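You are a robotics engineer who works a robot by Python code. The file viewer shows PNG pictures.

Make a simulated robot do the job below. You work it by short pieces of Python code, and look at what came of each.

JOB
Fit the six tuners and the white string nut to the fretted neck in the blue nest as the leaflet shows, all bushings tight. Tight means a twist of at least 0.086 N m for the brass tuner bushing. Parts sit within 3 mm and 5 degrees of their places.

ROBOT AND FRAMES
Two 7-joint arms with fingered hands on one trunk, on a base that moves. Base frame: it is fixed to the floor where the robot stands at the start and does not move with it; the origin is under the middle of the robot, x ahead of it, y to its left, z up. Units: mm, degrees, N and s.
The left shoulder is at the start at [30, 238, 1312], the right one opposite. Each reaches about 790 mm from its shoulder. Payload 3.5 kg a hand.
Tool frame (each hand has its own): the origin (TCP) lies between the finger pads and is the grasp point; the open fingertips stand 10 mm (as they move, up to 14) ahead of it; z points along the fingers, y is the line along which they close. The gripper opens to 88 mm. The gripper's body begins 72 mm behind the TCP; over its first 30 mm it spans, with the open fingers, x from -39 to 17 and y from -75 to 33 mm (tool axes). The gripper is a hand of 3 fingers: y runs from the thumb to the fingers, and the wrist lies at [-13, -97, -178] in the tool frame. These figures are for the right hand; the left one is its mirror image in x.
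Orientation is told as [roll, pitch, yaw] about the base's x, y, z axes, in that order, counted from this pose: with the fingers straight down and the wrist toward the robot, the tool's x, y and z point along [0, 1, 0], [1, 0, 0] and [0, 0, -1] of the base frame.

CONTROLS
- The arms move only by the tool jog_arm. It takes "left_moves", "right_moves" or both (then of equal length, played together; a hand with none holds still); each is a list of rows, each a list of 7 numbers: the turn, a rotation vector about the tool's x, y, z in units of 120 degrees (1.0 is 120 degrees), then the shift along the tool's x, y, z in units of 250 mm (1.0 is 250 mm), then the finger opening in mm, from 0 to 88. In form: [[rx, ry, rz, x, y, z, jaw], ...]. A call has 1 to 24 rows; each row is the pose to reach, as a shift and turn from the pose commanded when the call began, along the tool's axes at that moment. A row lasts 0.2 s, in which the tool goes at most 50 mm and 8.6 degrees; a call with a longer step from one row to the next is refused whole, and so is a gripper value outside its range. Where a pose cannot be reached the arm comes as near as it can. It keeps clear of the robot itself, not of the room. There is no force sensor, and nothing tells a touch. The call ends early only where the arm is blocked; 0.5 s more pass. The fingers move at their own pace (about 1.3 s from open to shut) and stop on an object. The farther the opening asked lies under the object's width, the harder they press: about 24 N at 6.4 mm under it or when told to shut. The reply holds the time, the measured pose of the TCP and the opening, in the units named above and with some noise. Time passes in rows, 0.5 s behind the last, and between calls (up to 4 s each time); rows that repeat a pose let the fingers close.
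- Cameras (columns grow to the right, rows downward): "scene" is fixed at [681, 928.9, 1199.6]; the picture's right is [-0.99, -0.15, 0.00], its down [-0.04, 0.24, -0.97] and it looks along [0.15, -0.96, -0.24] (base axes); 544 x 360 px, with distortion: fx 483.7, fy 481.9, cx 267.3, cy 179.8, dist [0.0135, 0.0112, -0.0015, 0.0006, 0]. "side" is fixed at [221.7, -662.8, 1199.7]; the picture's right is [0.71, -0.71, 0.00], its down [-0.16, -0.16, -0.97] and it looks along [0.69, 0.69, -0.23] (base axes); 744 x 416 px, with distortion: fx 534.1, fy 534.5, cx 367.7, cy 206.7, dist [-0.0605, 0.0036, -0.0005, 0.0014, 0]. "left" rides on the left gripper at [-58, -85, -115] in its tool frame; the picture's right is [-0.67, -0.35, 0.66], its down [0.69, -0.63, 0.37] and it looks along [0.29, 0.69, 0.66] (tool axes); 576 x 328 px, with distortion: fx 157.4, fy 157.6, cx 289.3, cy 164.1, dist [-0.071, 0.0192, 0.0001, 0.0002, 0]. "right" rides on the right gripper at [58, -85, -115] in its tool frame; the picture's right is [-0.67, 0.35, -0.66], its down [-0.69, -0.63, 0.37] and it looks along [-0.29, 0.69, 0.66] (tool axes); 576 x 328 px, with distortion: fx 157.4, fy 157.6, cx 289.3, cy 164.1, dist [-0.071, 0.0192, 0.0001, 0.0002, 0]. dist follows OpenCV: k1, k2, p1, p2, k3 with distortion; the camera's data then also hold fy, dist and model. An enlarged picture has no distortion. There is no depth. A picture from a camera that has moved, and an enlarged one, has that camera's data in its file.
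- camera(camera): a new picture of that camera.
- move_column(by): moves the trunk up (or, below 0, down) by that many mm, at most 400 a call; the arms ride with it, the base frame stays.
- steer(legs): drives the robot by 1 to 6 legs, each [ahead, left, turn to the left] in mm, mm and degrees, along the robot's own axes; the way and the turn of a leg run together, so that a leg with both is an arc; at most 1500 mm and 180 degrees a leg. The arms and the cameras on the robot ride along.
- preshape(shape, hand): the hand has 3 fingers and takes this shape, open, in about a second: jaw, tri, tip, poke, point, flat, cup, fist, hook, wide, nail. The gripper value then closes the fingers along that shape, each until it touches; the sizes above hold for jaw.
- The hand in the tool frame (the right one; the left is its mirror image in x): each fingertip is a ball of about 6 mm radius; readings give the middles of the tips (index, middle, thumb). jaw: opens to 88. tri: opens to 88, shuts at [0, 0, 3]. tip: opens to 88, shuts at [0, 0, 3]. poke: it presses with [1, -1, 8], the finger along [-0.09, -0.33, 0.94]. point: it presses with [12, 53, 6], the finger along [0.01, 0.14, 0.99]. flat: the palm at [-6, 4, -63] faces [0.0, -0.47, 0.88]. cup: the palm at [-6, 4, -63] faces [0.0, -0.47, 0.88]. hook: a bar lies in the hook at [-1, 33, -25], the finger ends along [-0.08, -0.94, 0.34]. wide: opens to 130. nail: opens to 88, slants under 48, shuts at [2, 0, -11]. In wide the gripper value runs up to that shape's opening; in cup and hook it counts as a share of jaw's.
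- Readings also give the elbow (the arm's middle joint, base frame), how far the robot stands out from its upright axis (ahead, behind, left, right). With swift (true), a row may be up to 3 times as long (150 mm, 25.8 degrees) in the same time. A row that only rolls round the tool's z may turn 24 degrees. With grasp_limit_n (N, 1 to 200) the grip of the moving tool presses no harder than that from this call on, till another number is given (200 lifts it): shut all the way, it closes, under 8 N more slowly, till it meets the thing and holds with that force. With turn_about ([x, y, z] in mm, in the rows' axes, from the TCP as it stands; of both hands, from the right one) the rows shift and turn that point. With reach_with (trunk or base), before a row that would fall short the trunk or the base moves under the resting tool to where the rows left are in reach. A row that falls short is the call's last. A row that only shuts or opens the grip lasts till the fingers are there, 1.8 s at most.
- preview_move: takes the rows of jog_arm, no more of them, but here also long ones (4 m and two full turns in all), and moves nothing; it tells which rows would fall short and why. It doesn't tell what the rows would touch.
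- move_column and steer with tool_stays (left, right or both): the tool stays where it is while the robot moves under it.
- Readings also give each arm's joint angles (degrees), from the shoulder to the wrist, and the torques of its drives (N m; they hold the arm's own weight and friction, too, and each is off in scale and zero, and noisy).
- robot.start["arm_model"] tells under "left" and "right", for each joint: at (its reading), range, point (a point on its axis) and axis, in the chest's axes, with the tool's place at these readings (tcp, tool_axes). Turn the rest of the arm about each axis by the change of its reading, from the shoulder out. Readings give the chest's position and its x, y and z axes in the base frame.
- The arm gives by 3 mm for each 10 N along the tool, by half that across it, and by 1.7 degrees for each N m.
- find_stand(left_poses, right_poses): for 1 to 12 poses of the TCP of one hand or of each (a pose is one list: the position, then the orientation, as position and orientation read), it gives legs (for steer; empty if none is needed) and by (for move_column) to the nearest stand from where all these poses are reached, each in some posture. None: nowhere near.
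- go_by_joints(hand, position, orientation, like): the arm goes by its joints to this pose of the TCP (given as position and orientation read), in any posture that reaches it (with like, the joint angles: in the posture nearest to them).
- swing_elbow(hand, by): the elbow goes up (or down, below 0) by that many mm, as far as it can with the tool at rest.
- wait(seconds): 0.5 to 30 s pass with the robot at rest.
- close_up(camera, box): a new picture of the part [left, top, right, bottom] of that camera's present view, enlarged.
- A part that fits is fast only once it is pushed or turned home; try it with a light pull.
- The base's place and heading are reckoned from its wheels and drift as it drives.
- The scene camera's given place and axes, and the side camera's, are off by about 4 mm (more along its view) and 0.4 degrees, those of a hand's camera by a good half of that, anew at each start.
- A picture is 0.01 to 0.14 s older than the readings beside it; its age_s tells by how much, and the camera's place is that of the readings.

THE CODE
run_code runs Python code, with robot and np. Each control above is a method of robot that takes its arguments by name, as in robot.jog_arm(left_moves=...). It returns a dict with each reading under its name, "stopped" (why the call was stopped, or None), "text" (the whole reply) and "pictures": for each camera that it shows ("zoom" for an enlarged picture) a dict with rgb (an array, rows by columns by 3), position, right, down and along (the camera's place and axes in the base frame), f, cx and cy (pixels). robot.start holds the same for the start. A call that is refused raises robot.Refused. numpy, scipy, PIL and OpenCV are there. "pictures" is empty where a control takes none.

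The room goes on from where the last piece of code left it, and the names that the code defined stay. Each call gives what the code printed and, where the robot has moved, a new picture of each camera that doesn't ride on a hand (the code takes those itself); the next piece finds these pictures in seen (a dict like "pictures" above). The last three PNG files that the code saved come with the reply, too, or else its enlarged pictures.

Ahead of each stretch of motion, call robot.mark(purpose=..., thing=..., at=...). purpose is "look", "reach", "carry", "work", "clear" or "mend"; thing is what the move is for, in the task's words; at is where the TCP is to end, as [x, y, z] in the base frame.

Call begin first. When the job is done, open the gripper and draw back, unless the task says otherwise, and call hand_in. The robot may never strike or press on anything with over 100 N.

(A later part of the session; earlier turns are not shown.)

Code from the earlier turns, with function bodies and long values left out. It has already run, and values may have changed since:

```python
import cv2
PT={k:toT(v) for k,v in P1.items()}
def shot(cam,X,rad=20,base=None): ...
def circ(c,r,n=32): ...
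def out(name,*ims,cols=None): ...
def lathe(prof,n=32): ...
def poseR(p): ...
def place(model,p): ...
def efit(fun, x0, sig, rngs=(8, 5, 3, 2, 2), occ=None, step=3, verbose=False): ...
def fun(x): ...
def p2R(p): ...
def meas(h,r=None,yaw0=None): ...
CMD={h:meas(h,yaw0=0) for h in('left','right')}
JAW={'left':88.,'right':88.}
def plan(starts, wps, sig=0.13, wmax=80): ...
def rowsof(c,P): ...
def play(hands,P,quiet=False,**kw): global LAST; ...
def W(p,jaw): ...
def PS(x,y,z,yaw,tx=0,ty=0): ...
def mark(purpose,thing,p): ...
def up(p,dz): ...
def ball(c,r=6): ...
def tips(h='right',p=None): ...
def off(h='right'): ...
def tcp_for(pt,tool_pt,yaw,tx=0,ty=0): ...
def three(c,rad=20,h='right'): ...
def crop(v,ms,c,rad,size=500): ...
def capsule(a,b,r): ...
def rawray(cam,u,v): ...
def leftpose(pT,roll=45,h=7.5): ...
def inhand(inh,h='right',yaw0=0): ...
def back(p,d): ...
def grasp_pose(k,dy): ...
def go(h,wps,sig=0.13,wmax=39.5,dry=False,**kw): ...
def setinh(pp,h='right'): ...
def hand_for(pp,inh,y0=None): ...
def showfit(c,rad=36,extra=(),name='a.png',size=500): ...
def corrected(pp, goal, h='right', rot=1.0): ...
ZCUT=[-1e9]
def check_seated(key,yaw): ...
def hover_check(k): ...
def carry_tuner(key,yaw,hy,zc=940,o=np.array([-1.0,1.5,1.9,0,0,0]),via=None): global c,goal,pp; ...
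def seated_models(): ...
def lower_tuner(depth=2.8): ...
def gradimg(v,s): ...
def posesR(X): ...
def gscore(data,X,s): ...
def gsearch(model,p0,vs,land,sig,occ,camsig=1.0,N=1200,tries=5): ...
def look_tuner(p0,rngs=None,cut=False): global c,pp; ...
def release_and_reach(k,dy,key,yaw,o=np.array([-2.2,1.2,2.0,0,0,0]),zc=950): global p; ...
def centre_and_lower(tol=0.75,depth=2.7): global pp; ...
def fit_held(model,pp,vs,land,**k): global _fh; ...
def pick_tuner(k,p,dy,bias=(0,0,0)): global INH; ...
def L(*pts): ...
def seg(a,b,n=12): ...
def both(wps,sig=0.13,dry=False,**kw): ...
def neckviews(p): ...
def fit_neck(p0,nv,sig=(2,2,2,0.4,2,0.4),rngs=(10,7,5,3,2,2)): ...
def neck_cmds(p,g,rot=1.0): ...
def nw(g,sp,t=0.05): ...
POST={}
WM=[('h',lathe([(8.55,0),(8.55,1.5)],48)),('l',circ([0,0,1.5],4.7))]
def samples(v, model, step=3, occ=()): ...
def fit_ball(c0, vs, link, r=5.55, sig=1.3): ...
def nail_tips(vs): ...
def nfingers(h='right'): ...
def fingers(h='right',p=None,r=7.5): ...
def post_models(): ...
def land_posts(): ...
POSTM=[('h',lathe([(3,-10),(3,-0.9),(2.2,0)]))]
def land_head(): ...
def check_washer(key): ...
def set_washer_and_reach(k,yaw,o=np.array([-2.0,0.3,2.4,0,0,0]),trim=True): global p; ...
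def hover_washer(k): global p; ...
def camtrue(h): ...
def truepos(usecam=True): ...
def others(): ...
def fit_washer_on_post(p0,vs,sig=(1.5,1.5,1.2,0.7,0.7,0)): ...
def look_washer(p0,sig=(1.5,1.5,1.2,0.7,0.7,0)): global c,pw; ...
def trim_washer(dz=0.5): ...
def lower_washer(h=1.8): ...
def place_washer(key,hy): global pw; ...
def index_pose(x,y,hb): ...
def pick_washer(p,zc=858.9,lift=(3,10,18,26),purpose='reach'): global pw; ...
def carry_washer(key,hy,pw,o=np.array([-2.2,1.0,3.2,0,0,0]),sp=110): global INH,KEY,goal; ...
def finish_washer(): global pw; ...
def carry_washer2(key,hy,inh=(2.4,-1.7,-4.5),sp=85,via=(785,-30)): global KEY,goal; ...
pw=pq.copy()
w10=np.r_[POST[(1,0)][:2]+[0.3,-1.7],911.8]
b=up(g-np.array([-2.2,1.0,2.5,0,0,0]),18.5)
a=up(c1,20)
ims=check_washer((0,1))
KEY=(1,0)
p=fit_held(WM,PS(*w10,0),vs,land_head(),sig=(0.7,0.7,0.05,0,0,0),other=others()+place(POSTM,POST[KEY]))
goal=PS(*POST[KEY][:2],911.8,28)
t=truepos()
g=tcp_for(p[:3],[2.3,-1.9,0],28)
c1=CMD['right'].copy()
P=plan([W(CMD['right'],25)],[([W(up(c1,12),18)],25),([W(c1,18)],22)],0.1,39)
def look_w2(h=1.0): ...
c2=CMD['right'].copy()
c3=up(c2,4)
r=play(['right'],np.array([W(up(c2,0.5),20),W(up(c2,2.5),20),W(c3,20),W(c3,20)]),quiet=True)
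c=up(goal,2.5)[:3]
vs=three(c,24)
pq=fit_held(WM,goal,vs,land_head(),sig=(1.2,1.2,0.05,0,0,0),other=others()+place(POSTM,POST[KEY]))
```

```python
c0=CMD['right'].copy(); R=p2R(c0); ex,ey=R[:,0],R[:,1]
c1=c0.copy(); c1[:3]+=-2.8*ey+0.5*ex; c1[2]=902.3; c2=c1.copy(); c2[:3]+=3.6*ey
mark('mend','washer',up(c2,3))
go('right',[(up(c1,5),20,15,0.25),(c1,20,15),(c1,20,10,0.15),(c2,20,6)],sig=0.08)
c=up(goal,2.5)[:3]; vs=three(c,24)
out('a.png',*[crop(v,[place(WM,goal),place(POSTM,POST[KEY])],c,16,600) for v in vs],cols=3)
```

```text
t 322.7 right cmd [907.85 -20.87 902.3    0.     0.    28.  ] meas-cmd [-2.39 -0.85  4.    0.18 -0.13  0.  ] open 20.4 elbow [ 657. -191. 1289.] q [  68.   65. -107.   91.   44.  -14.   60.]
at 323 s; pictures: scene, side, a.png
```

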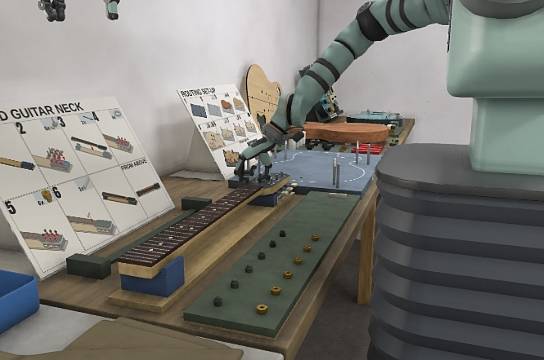

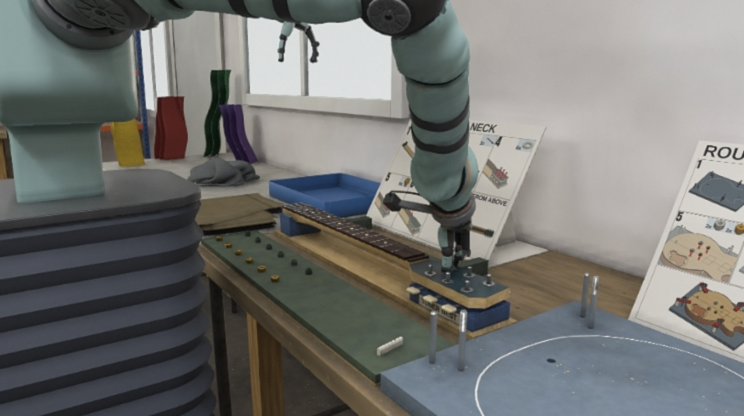

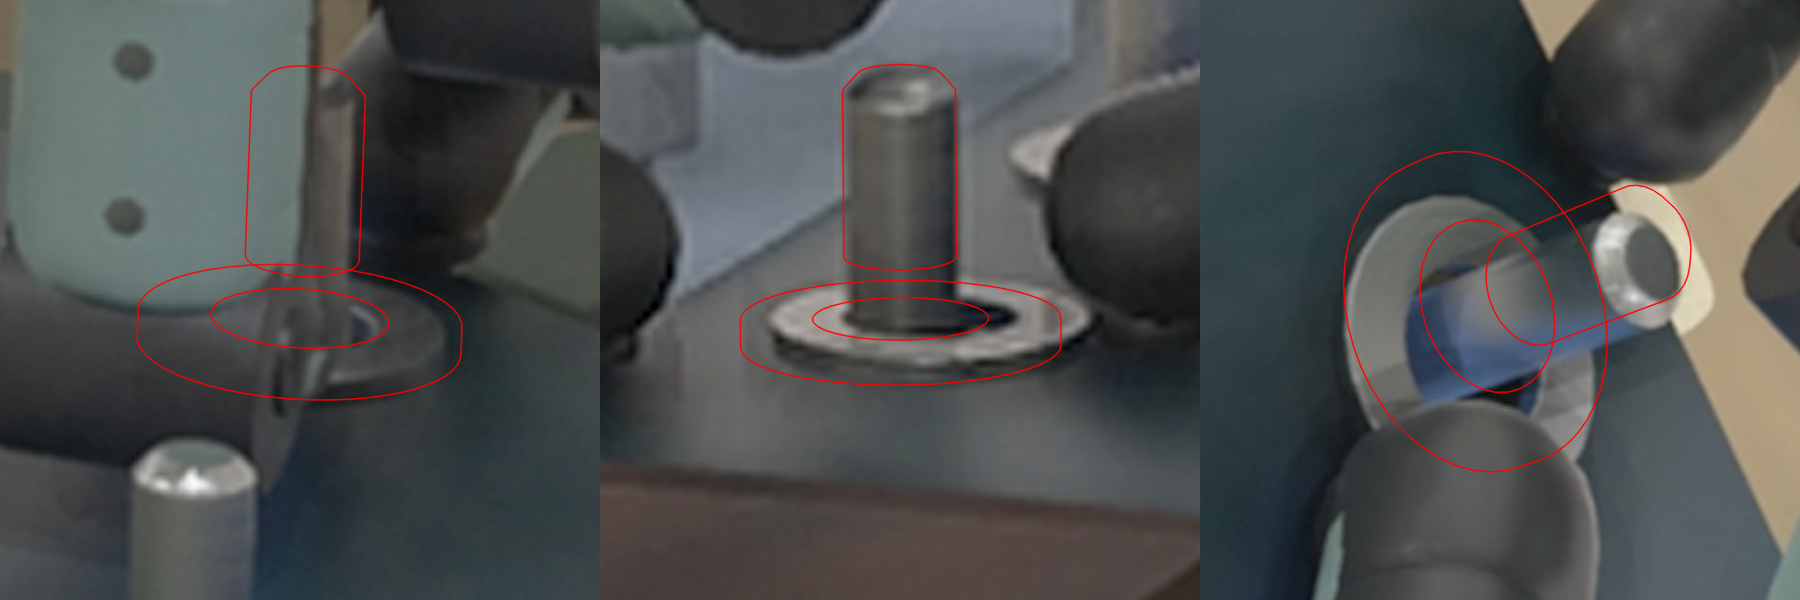

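```python
c2=CMD['right'].copy(); c2[:3]+=1.55*ey
play(['right'],np.array([W((c2+CMD['right'])/2,20),W(c2,20)]))
vs=three(c,24)
out('a.png',*[crop(v,[place(WM,goal),place(POSTM,POST[KEY])],c,16,600) for v in vs],cols=3)
```

```text
t 323.4 right cmd [909.22 -20.14 902.3    0.     0.    28.  ] meas-cmd [-3.98 -0.4   3.9   0.18 -0.13  0.  ] open 20.1 elbow [ 656. -189. 1290.] q [  68.   64. -107.   91.   45.  -14.   60.]
at 323 s; pictures: scene, side, a.png
```

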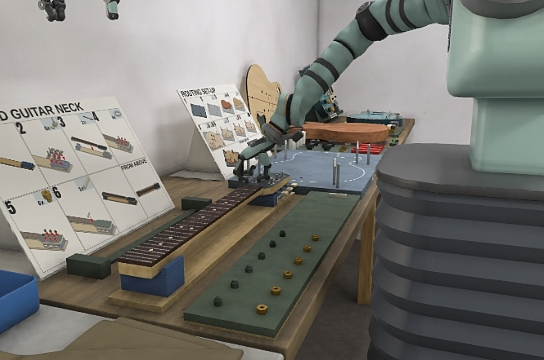

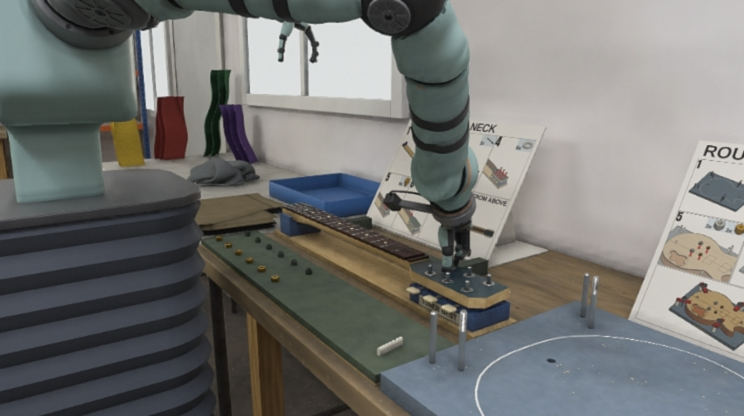

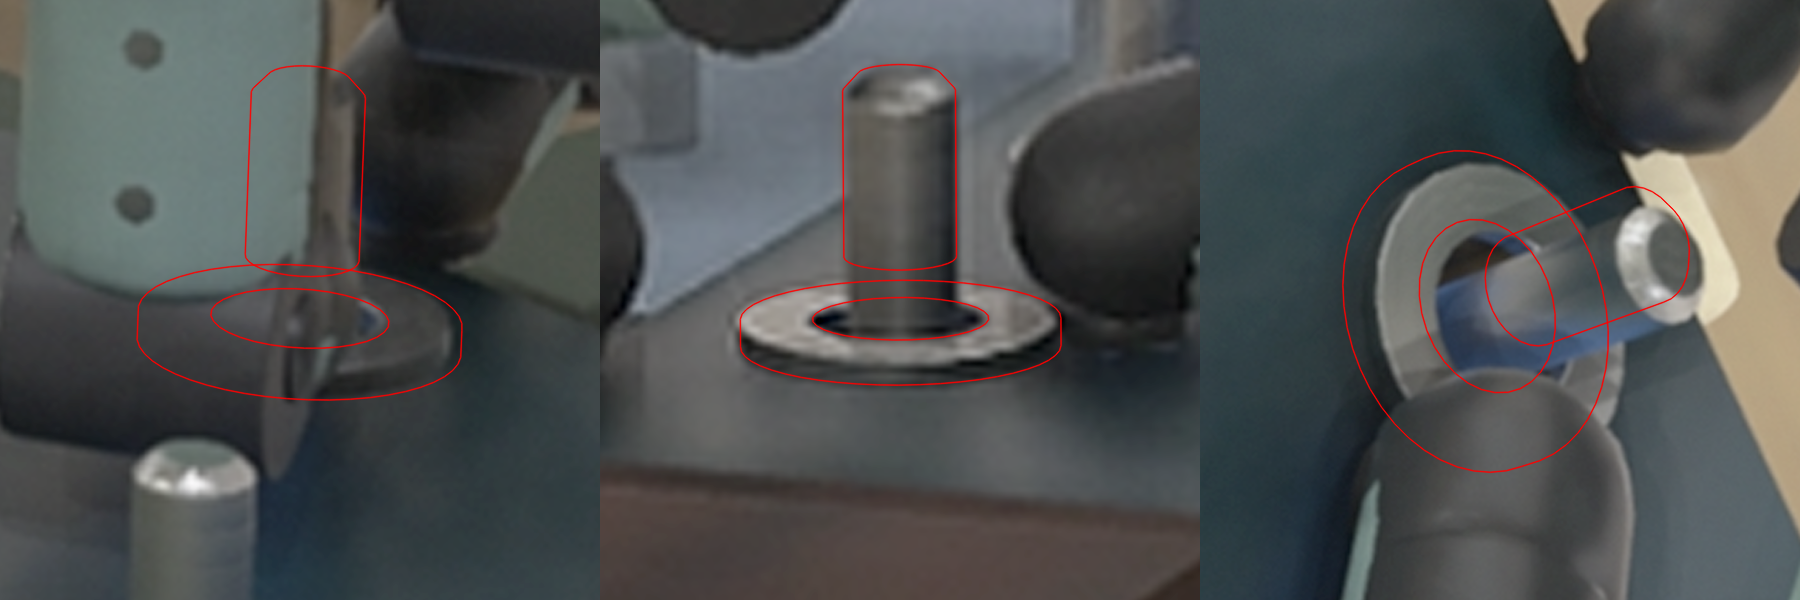

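```python
print({k:PT[k] for k in PT if k[0]=='B'})
c0=CMD['right'].copy(); c1=up(c0,1.2); c1[:3]-=2.8*ey
b=PS(PT['B6'][0]+2,PT['B6'][1]-1,905,118); a=up(c1,26); m=a*0.5+b*0.5; m[2]=a[2]+6
tx=go('right',[(c1,20,15),(up(c1,17),20,60),(a,20,80),(m,20,170),(b,20,170)],dry=True); print(tx)
print(robot.preview_move(right_moves=rowsof(CMD['right'],np.array([W(PS(PT[k][0]+2,PT[k][1]-1,868,118),20) for k in ['B6','B5','B4','B3','B2','B1']])))['text'])
```

```text
{'B1': array([694.56, 486.81, 874.86]), 'B2': array([694.55, 428.84, 874.95]), 'B3': array([694.51, 371.02, 874.97]), 'B4': array([694.35, 312.85, 875.03]), 'B5': array([694.45, 254.84, 874.98]), 'B6': array([694.32, 196.76, 875.01])}
every row is in reach
right fingertips at the last pose, as now bent (base frame): [[715.0, 76.0, 919.0], [729.0, 61.0, 948.0], [725.0, 45.0, 920.0]]
every row is in reach
right fingertips at the last pose, as now bent (base frame): [[772.0, 361.0, 882.0], [785.0, 346.0, 911.0], [781.0, 330.0, 883.0]]
at 323 s; pictures: scene, side
```

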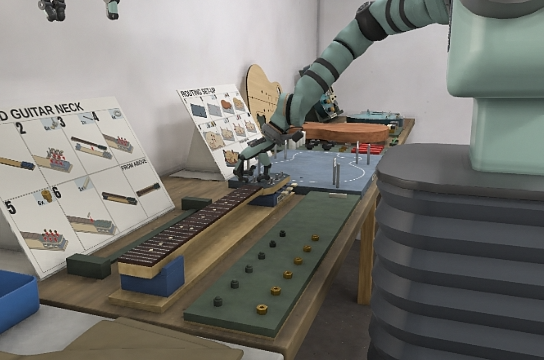

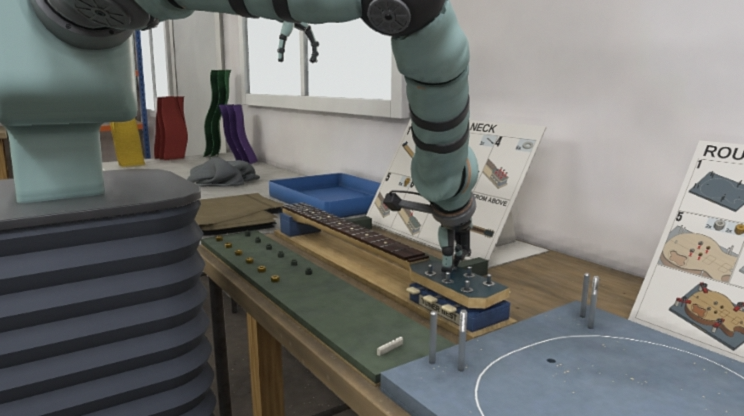

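```python
mark('reach','bushing',PS(PT['B6'][0],PT['B6'][1],877,120))
b[5]=120; m[5]=74
go('right',[(c1,20,15),(up(c1,17),20,60),(a,20,80),(m,20,170),(b,20,170)],sig=0.12)
LAST=robot.preshape(shape='tri',hand='right'); JAW['right']=88; print(LAST['text'])
ims=[]
for k in POST: ims+=check_washer(k)[:1]
c=meas('right')[:3]+[0,0,10]; vs=three(c,70)
out('a.png',*[crop(v,[tips()],c,75,600) for v in vs]); out('b.png',*[cv2.resize(i,(300,300)) for i in ims])
```

```text
t 327.3 right cmd [696.32 195.76 905.     0.     0.   120.  ] meas-cmd [-3.12  1.95  3.5  -0.11 -0.41 -0.2 ] open 21.3 elbow [ 752.   -7. 1346.] q [  96.   29. -138.  108.   22.   15.   30.]
time: 328.2
left_position: [1001.8, 337.9, 1252.9]
left_orientation: [-0.1, -0.2, -10.9]
left_opening: 71.2
left_shape: jaw
left_fingertips: [[-4.9, 40.5, 3.6], [8.4, 41.3, 3.4], [0.1, -41.6, 3.2]]
left_joint angles: [76.9, 75.4, -53.8, 110.2, 101.1, -94.5, 81.9]
left_joint torques: [13.31, 4.27, 5.47, -0.3, -0.04, 0.02, -0.11]
left_elbow: [760.4, 610.8, 1367.9]
right_position: [721.0, 63.3, 908.5]
right_orientation: [-0.3, 0.3, 108.7]
right_opening: 80.3
right_shape: tri
right_fingertips: [[6.2, 47.0, 2.9], [-7.8, 43.8, 3.9], [0.9, -48.4, 2.0]]
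right_joint angles: [96.2, 28.9, -138.1, 107.7, 21.8, 14.9, 29.8]
right_joint torques: [11.68, 4.74, 3.23, -1.12, -0.03, 0.13, -0.04]
right_elbow: [738.6, -146.7, 1347.6]
trunk travel left (down, up): [-380.0, 75.0]
robot x, y, heading: [455.2, 182.3, -10.9]
stands out: [563.0, 265.0, 543.0, 332.0]
chest position: [439.5, 187.3, 1306.7]
chest axes: [[0.9818, -0.1888, -0.0181], [0.1888, 0.982, -0.0008], [0.0179, -0.0027, 0.9998]]
washer on (0, 0) [ 0.37  0.51 -0.  ] inl 0.97
washer on (0, 1) [-0.08 -0.11  0.02] inl 0.98
washer on (0, 2) [-0.33 -0.01 -0.01] inl 0.97
washer on (1, 0) [-0.    0.72  0.04] inl 0.97
washer on (1, 1) [-0.33  0.    0.06] inl 0.97
washer on (1, 2) [-0.27 -0.26  0.05] inl 0.96
at 328 s; pictures: scene, side, a.png, b.png
```

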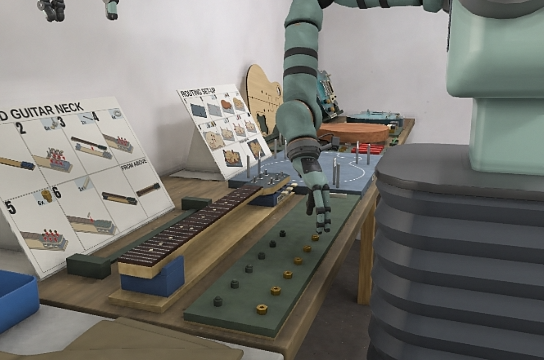

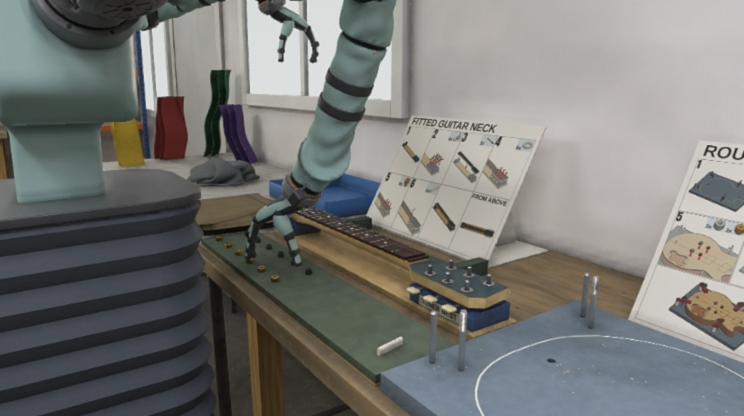

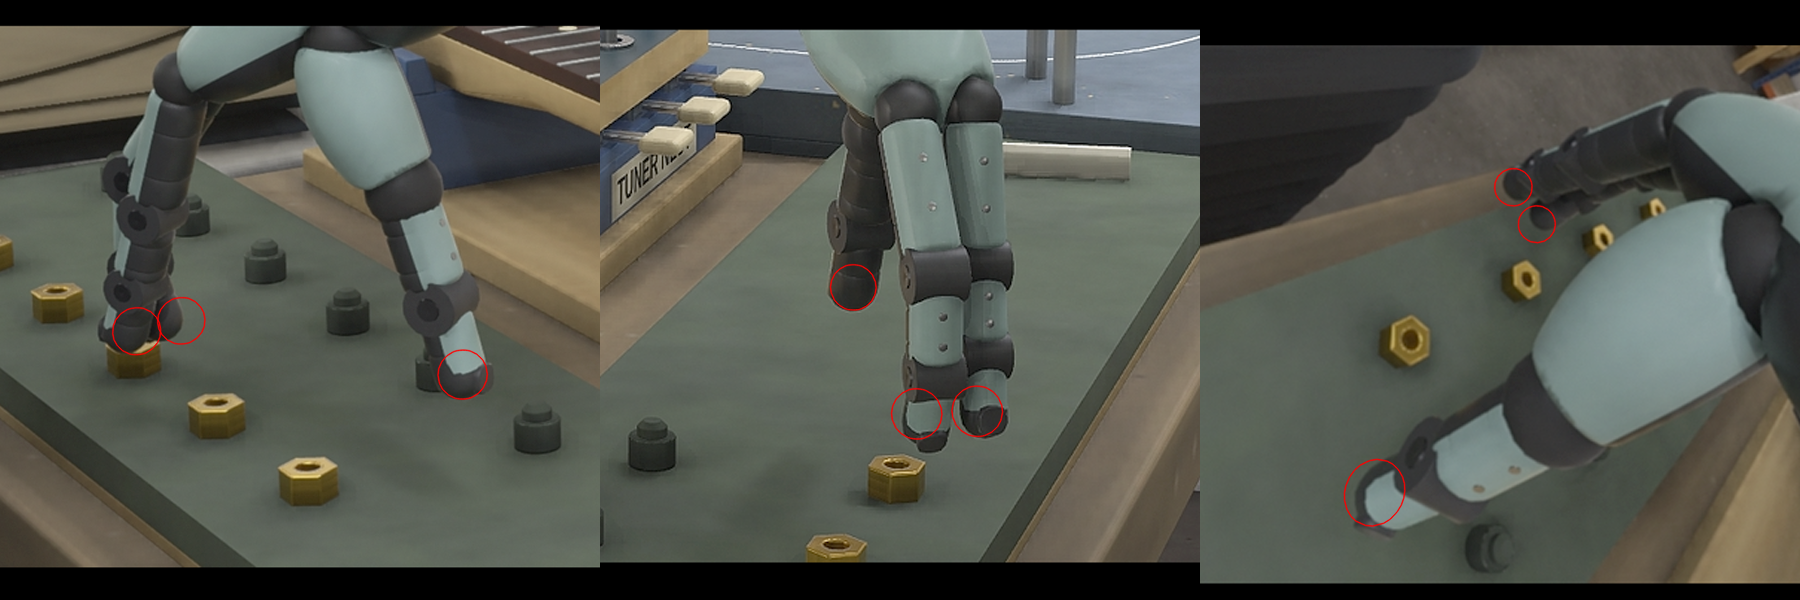

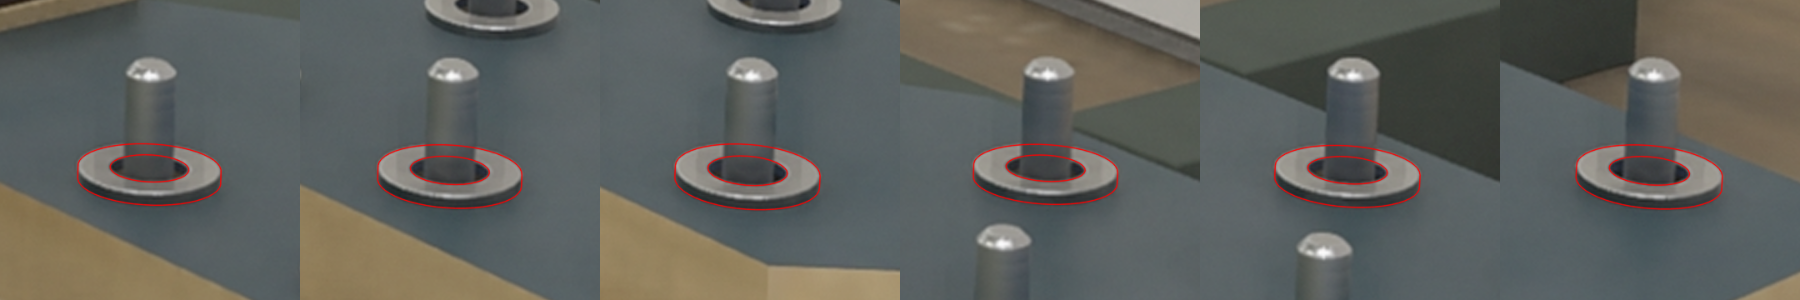

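```python
print([(k,a.shape) for k,a in WM],[(k,a.shape) for k,a in POSTM])
g=PS(PT['B6'][0],PT['B6'][1],877,120)
o=np.array([-2.6,2.0,3.2,0,0,0])
go('right',[(up(g-o,13),28,25,0.9)],sig=0.12); print(LAST['right_fingertips'])
c=np.r_[PT['B6'][:2],880]; vs=three(c,36)
out('a.png',*[crop(v,[tips()],c,36,600) for v in vs])
```

```text
[('h', (96, 3)), ('l', (33, 3))] [('h', (96, 3))]
t 331.2 right cmd [696.92 194.76 886.8    0.     0.   120.  ] meas-cmd [-1.32  1.08  1.5  -0.11 -0.41 -0.3 ] open 29.3 elbow [ 751.   -5. 1331.] q [  93.   28. -138.  104.   21.   15.   29.]
[[6.2, 20.5, 4.0], [-7.3, 19.9, 2.4], [0.9, -20.6, 2.4]]
at 331 s; pictures: scene, side, a.png
```

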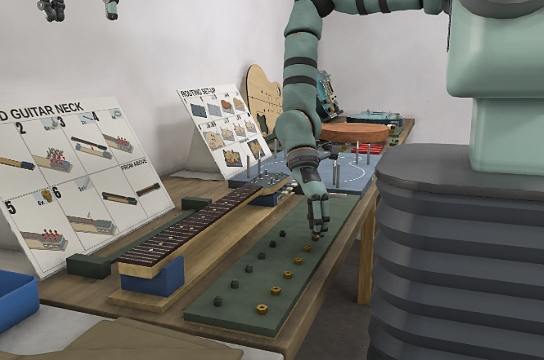

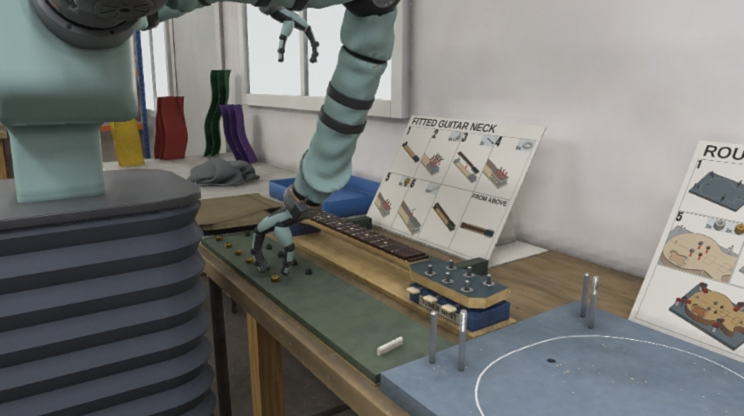

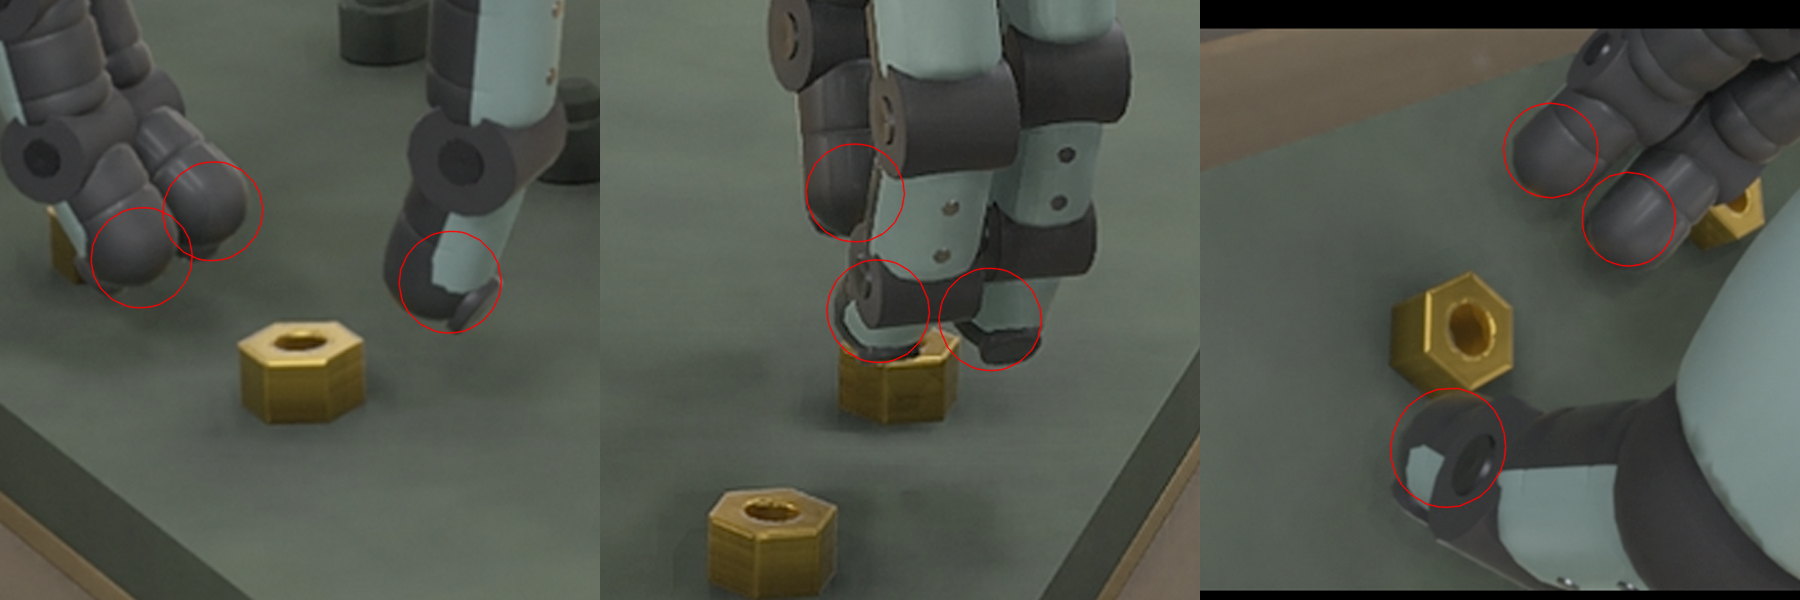

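```python
def hexr(af,z): a=np.radians(30+60*np.arange(7)); r=af/2/np.cos(np.pi/6); return np.c_[r*np.cos(a),r*np.sin(a),z+0*a]
def mkB(af=14,h=8.4,ch=0.5,rb=3.5): return [('h',np.vstack([hexr(af-2*ch*.6,0)[:6],hexr(af,ch*.6)[:6],hexr(af,h-ch)[:6],hexr(af-2*ch,h)[:6]])),('l',hexr(af-ch,h-ch/2)),('l',circ([0,0,h-0.1],rb))]
ZCUT[0]=-1e9
p0=PS(*PT['B6'][:2],866.6,0); vv=[vs[0],vs[1],shot('scene',PT['B5'],15),shot('scene',PT['B2'],15),shot('side',PT['B4'],15)]
pb=fit_held(mkB(),p0,vs,[],sig=(0.7,0.7,0.05,0,0,4)); print(truepos()-CMD['right'][:3])
showfit(p0[:3]+[0,0,4],14,size=500)
x=efit(lambda x:[(shot_[0],place(mkB(*x[:4]),PS(x[4],x[5],x[6],x[7]))) for shot_ in [[vv[3]]]],[14,8.4,0.5,3.5,*PT['B2'][:2],866.6,0],[0.5,0.5,0.1,0.5,0.5,0.5,0.05,4],(3,2,2),verbose=True); print(x)
out('b.png',crop(vv[3],[place(mkB(*x[:4]),PS(*x[4:8]))],PT['B2']-[0,0,4],12,500),crop(vv[3],[],PT['B2']-[0,0,4],12,500))
```

```text
fit [694.01 196.6  866.6   -0.     0.    -0.55] sd [0.18 0.23 0.05 0.   0.   1.4 ] cam [ 2.64  0.74 -3.11] inl 0.54 [161.  160.3 160.2 159.9 159.1]
true-cmd by reading [-1.97  1.81  1.2 ] by camera [-2.69  0.64  4.45]
[-2.43  1.09  2.71]
n 135 inl 0.66 sd [0.21 0.17 0.09 0.2  0.13 0.26 0.05 2.06]
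[ 13.56   8.21   0.49   3.26 694.52 428.67 866.6    0.59]
at 331 s; pictures: a.png, b.png
```

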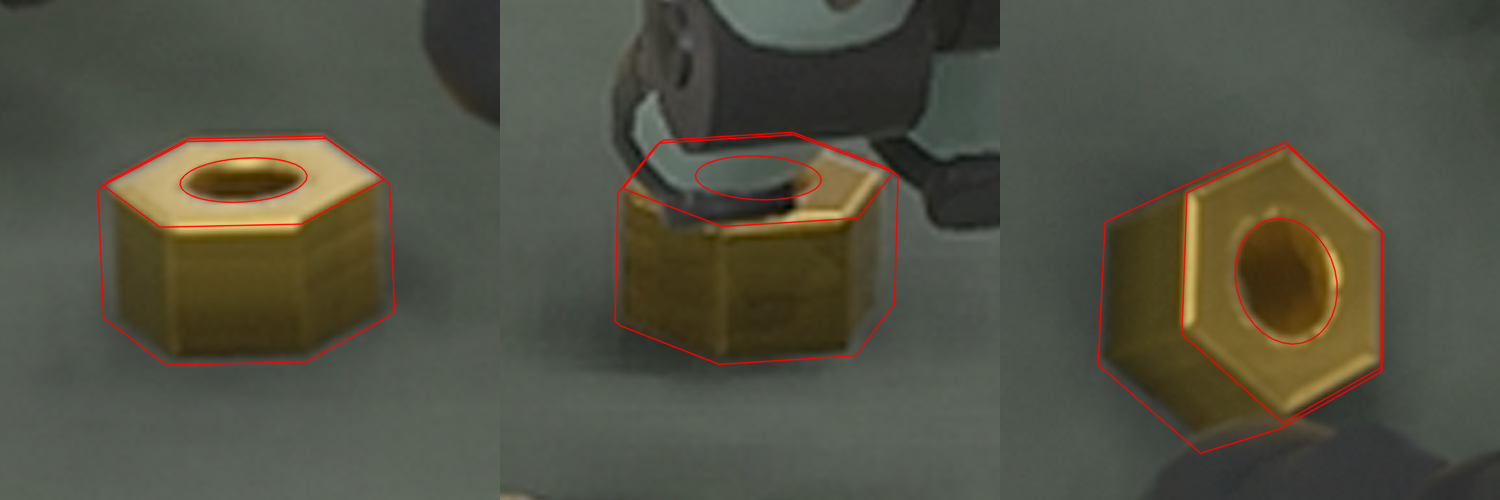

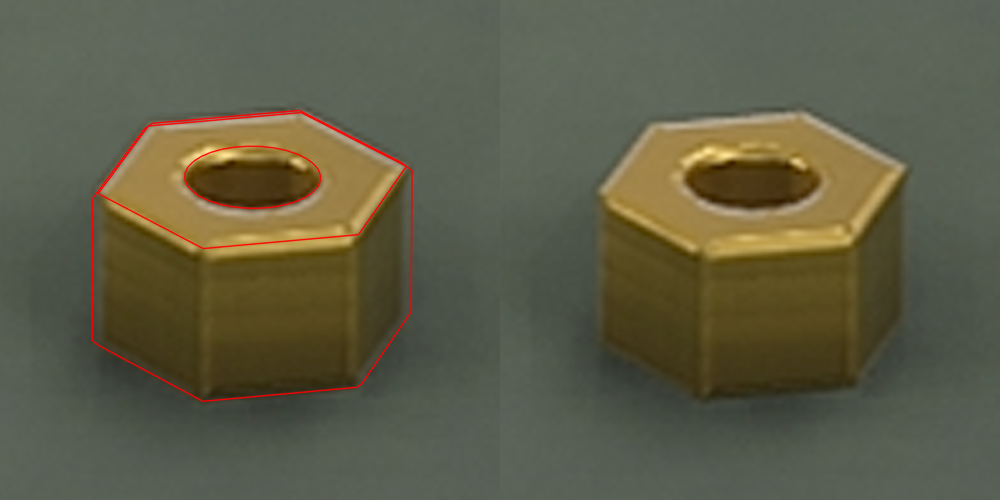

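```python
vl=[(k,shot(cam,PT[k]-[0,0,4],12)) for k in ['B1','B2','B3','B4','B5'] for cam in ['scene']]+[('B6',vs[0]),('B5',shot('side',PT['B5'],12))]
ks=['B1','B2','B3','B4','B5','B6']
x0=np.r_[13.1,8.0,0.45,3.2,866.85,np.concatenate([PT[k][:2] for k in ks])]
x=efit(lambda x:[(v,place(mkB(*x[:4]),PS(*x[5+2*ks.index(k):7+2*ks.index(k)],x[4],0))) for k,v in vl],x0,[0.4,0.4,0.1,0.3,0.3]+[0.4]*12,(2,2,2),verbose=True); print(x[:5],x[5:].reshape(6,2))
BM=mkB(*x[:4]); BZ=x[4]; BP={k:x[5+2*i:7+2*i] for i,k in enumerate(ks)}
out('b.png',*[crop(v,[place(BM,PS(*BP[k],BZ,0))],PT[k]-[0,0,4],11,400) for k,v in [vl[1],vl[4],vl[5],vl[6]]])
```

```text
n 825 inl 0.80 sd [0.08 0.09 0.08 0.11 0.09 0.09 0.15 0.1  0.17 0.11 0.18 0.12 0.2  0.11 0.18 0.15 0.22]
[ 12.83   8.36   0.3    3.29 866.68] [[694.55 487.  ]
 [694.44 428.94]
 [694.42 370.88]
 [694.34 312.82]
 [694.31 254.66]
 [694.14 196.73]]
at 331 s; pictures: b.png
```

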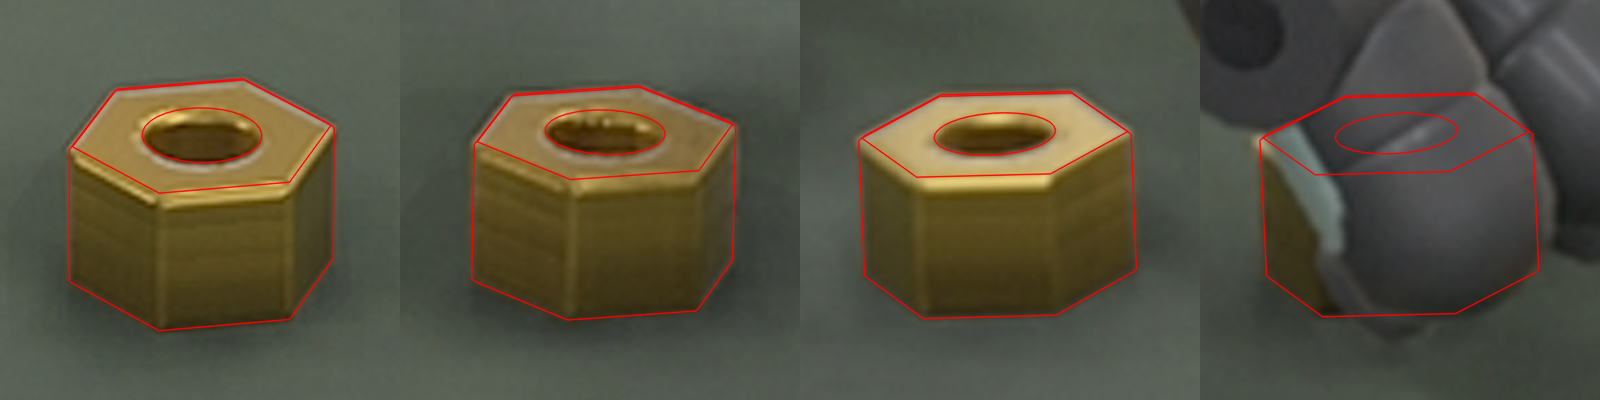

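```python
BM=mkB(12.9,8.3,0.35,3.3); BZ=866.7
pb=fit_held(BM,PS(*BP['B6'],BZ,0),vs,[],sig=(0.3,0.3,0.05,0,0,2)); t=truepos(); o=np.r_[t-CMD['right'][:3],0,0,0]; print(o)
g=tcp_for(np.r_[BP['B6'],0],[-0.6,0.4,0],120); g[2]=876.2; mark('reach','bushing',g); c1=g-o
P=plan([W(CMD['right'],28)],[([W(up(c1,7),24)],25),([W(c1,24)],20)],0.1,39); P[:,6]=24
r=play(['right'],np.vstack([P,W(c1,24),W(c1,0)]),grasp_limit_n=20,quiet=True); print(r['right_opening'],r['right_fingertips'],off())
c=np.r_[BP['B6'],872]; vs=three(c,26); out('b.png',*[crop(v,[],c,22,500) for v in vs])
if r['right_opening']>6:
    mark('carry','bushing',up(g,28))
    r=go('right',[(up(c1,14),0,25),(up(c1,28),0,50)],sig=0.1,quiet=True); print(r['right_opening'],r['right_fingertips'],off())
    c=np.r_[BP['B6'],894]; vs=three(c,26); out('a.png',*[crop(v,[],c,22,600) for v in vs])
```

```text
fit [694.2  196.77 866.7    0.    -0.    -0.17] sd [0.12 0.16 0.04 0.   0.   1.1 ] cam [ 2.12 -1.43 -0.23] inl 0.84 [177.7 177.7 177.7 177.6 177.4]
true-cmd by reading [-1.97  1.81  1.2 ] by camera [-2.17  2.81  1.57]
[-2.14  2.29  2.13  0.    0.    0.  ]
5.8 [[6.8, 6.2, 2.6], [-8.2, 8.7, 3.2], [-0.3, -9.3, 2.6]] [-0.4   0.7   2.93 -0.11 -0.41 -0.3 ]
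at 333 s; pictures: scene, side, b.png
```

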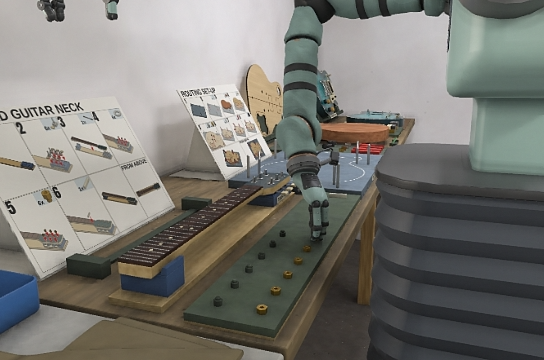

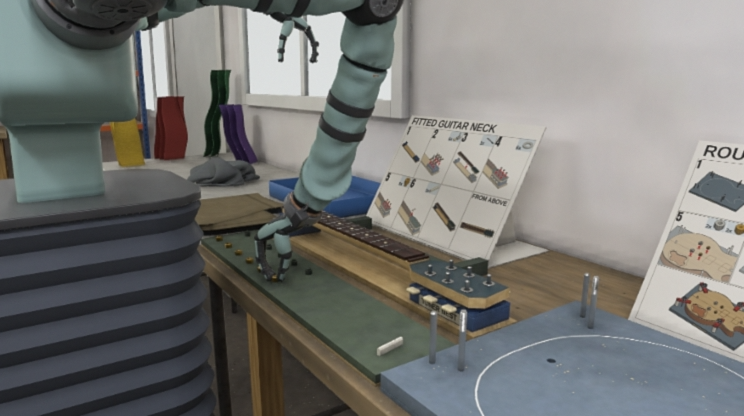

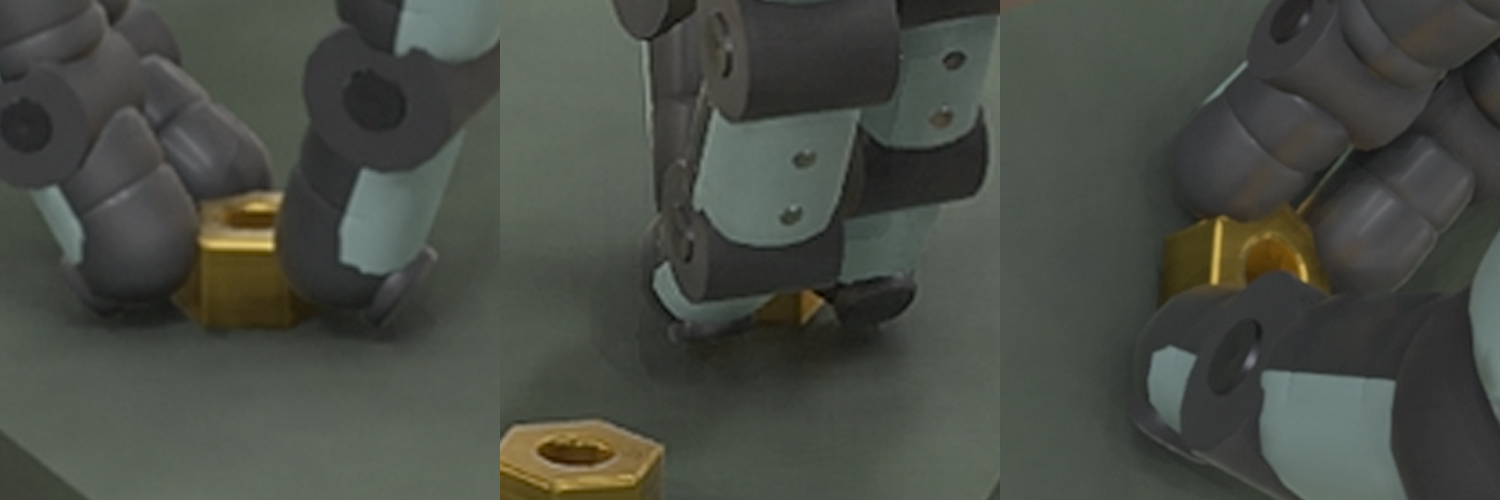

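```python
mark('carry','bushing',up(g,28))
r=go('right',[(up(c1,14),0,25),(up(c1,28),0,50)],sig=0.1,quiet=True); print(r['right_opening'],r['right_fingertips'],off())
c=np.r_[BP['B6'],894]; vs=three(c,26); out('a.png',*[crop(v,[],c,22,600) for v in vs])
```

```text
2.8 [[4.8, 1.6, 2.0], [-9.6, 9.1, 3.1], [-1.0, -4.5, 0.5]] [-0.31  0.21  3.43 -0.11 -0.41 -0.3 ]
at 335 s; pictures: scene, side, a.png
```

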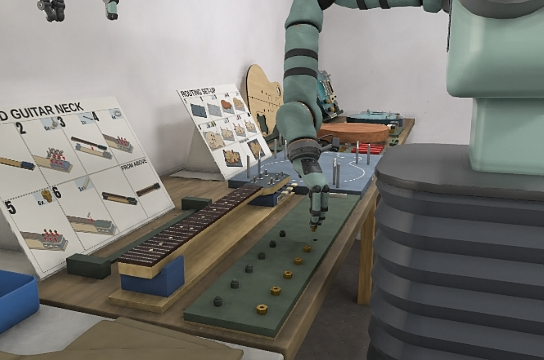

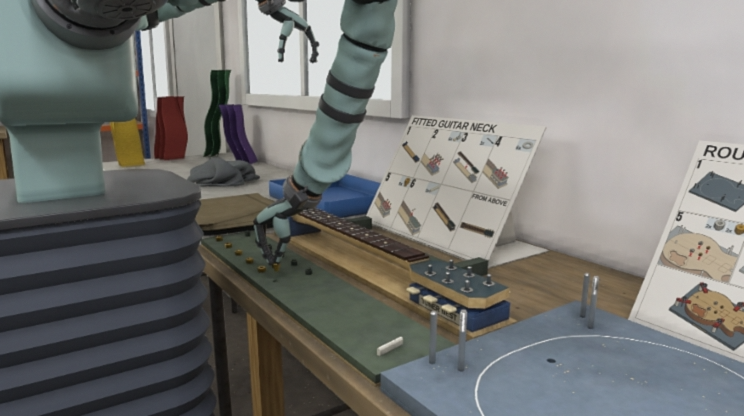

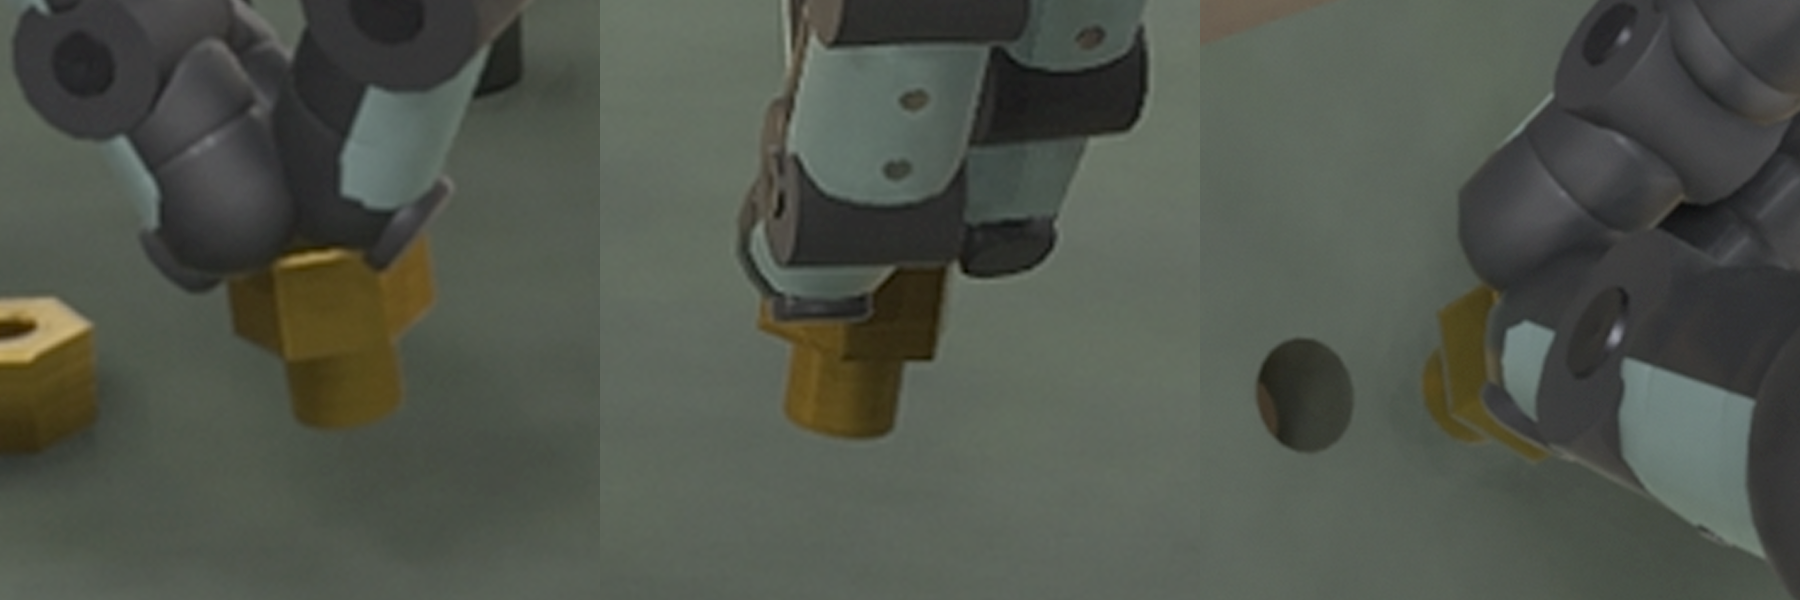

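```python
def mkS(r=4.1,L=8): return [('h',lathe([(r,0),(r,-L+0.4),(r-0.4,-L)]))]
c=np.r_[BP['B6'],889]; vs=three(c,24); ZCUT[0]=-1e9
out('b.png',*[crop(v,[],c,18,600) for v in vs])
M=BM[:1]+mkS()
pb=fit_held(M,PS(*(BP['B6']+[1.5,0]),888.5,0),vs,[],sig=(2,2,2,8,8,15)); showfit(c,18,size=600)
```

```text
fit [697.43 197.89 892.53   4.13  -4.91  11.55] sd [0.16 0.28 0.16 1.94 1.73 4.39] cam [ 1.64 -0.38 -0.  ] inl 0.88 [55.9 55.8 55.7 54.9 49. ]
at 335 s; pictures: b.png, a.png
```

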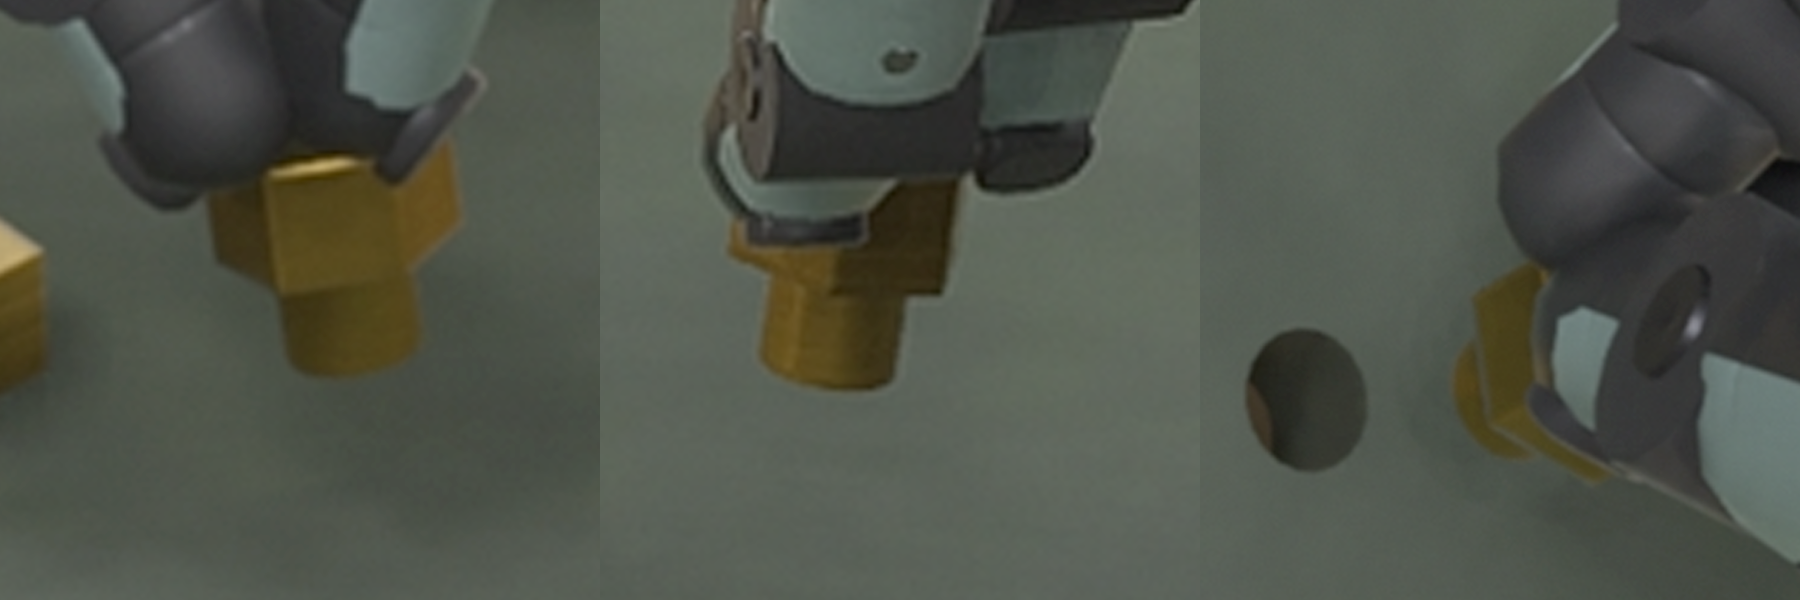

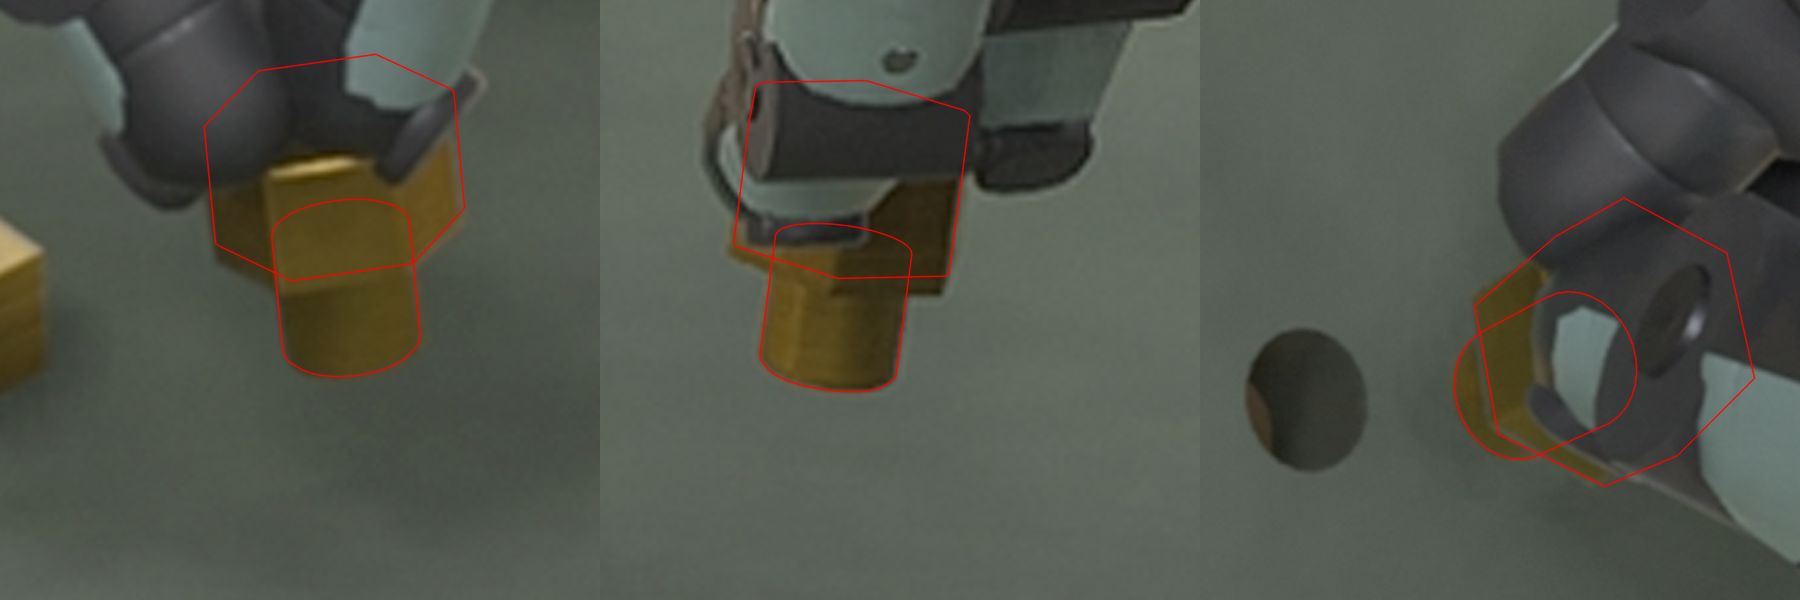

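```python
BS=mkS(4.12,7.0); M=BM[:1]+BS
pb=fit_held(M,pb-[0,0,1,0,0,0],vs,[],sig=(1,1,1,3,3,5)); f0=fit_held.f
tip=pb[:3]+poseR(pb)@[0,0,-7]; print('tip',tip)
vh=[shot('side',np.r_[BP['B6'],867],12),shot('scene',np.r_[BP['B6'],867],12)]
x=efit(lambda x:[(v,[('l',circ([x[0],x[1],BZ],x[2]))]) for v in vh],[*BP['B6'],4.6],[0.5,0.5,0.5],(3,2,2),verbose=True); print(x)
out('a.png',*[crop(v,[m],c,18,380) for v,m in f0],*[crop(v,[[('l',circ([x[0],x[1],BZ],x[2]))]],np.r_[BP['B6'],867],12,380) for v in vh])
```

```text
fit [697.41 198.03 891.61   1.21  -6.35   9.29] sd [0.14 0.27 0.15 1.97 1.48 3.37] cam [ 1.62 -0.28  0.03] inl 0.95 [47.2 47.  47.  47.  47. ]
tip [698.19 198.18 884.66]
n 46 inl 1.00 sd [0.21 0.25 0.17]
[694.2  196.74   4.56]
at 335 s; pictures: a.png
```

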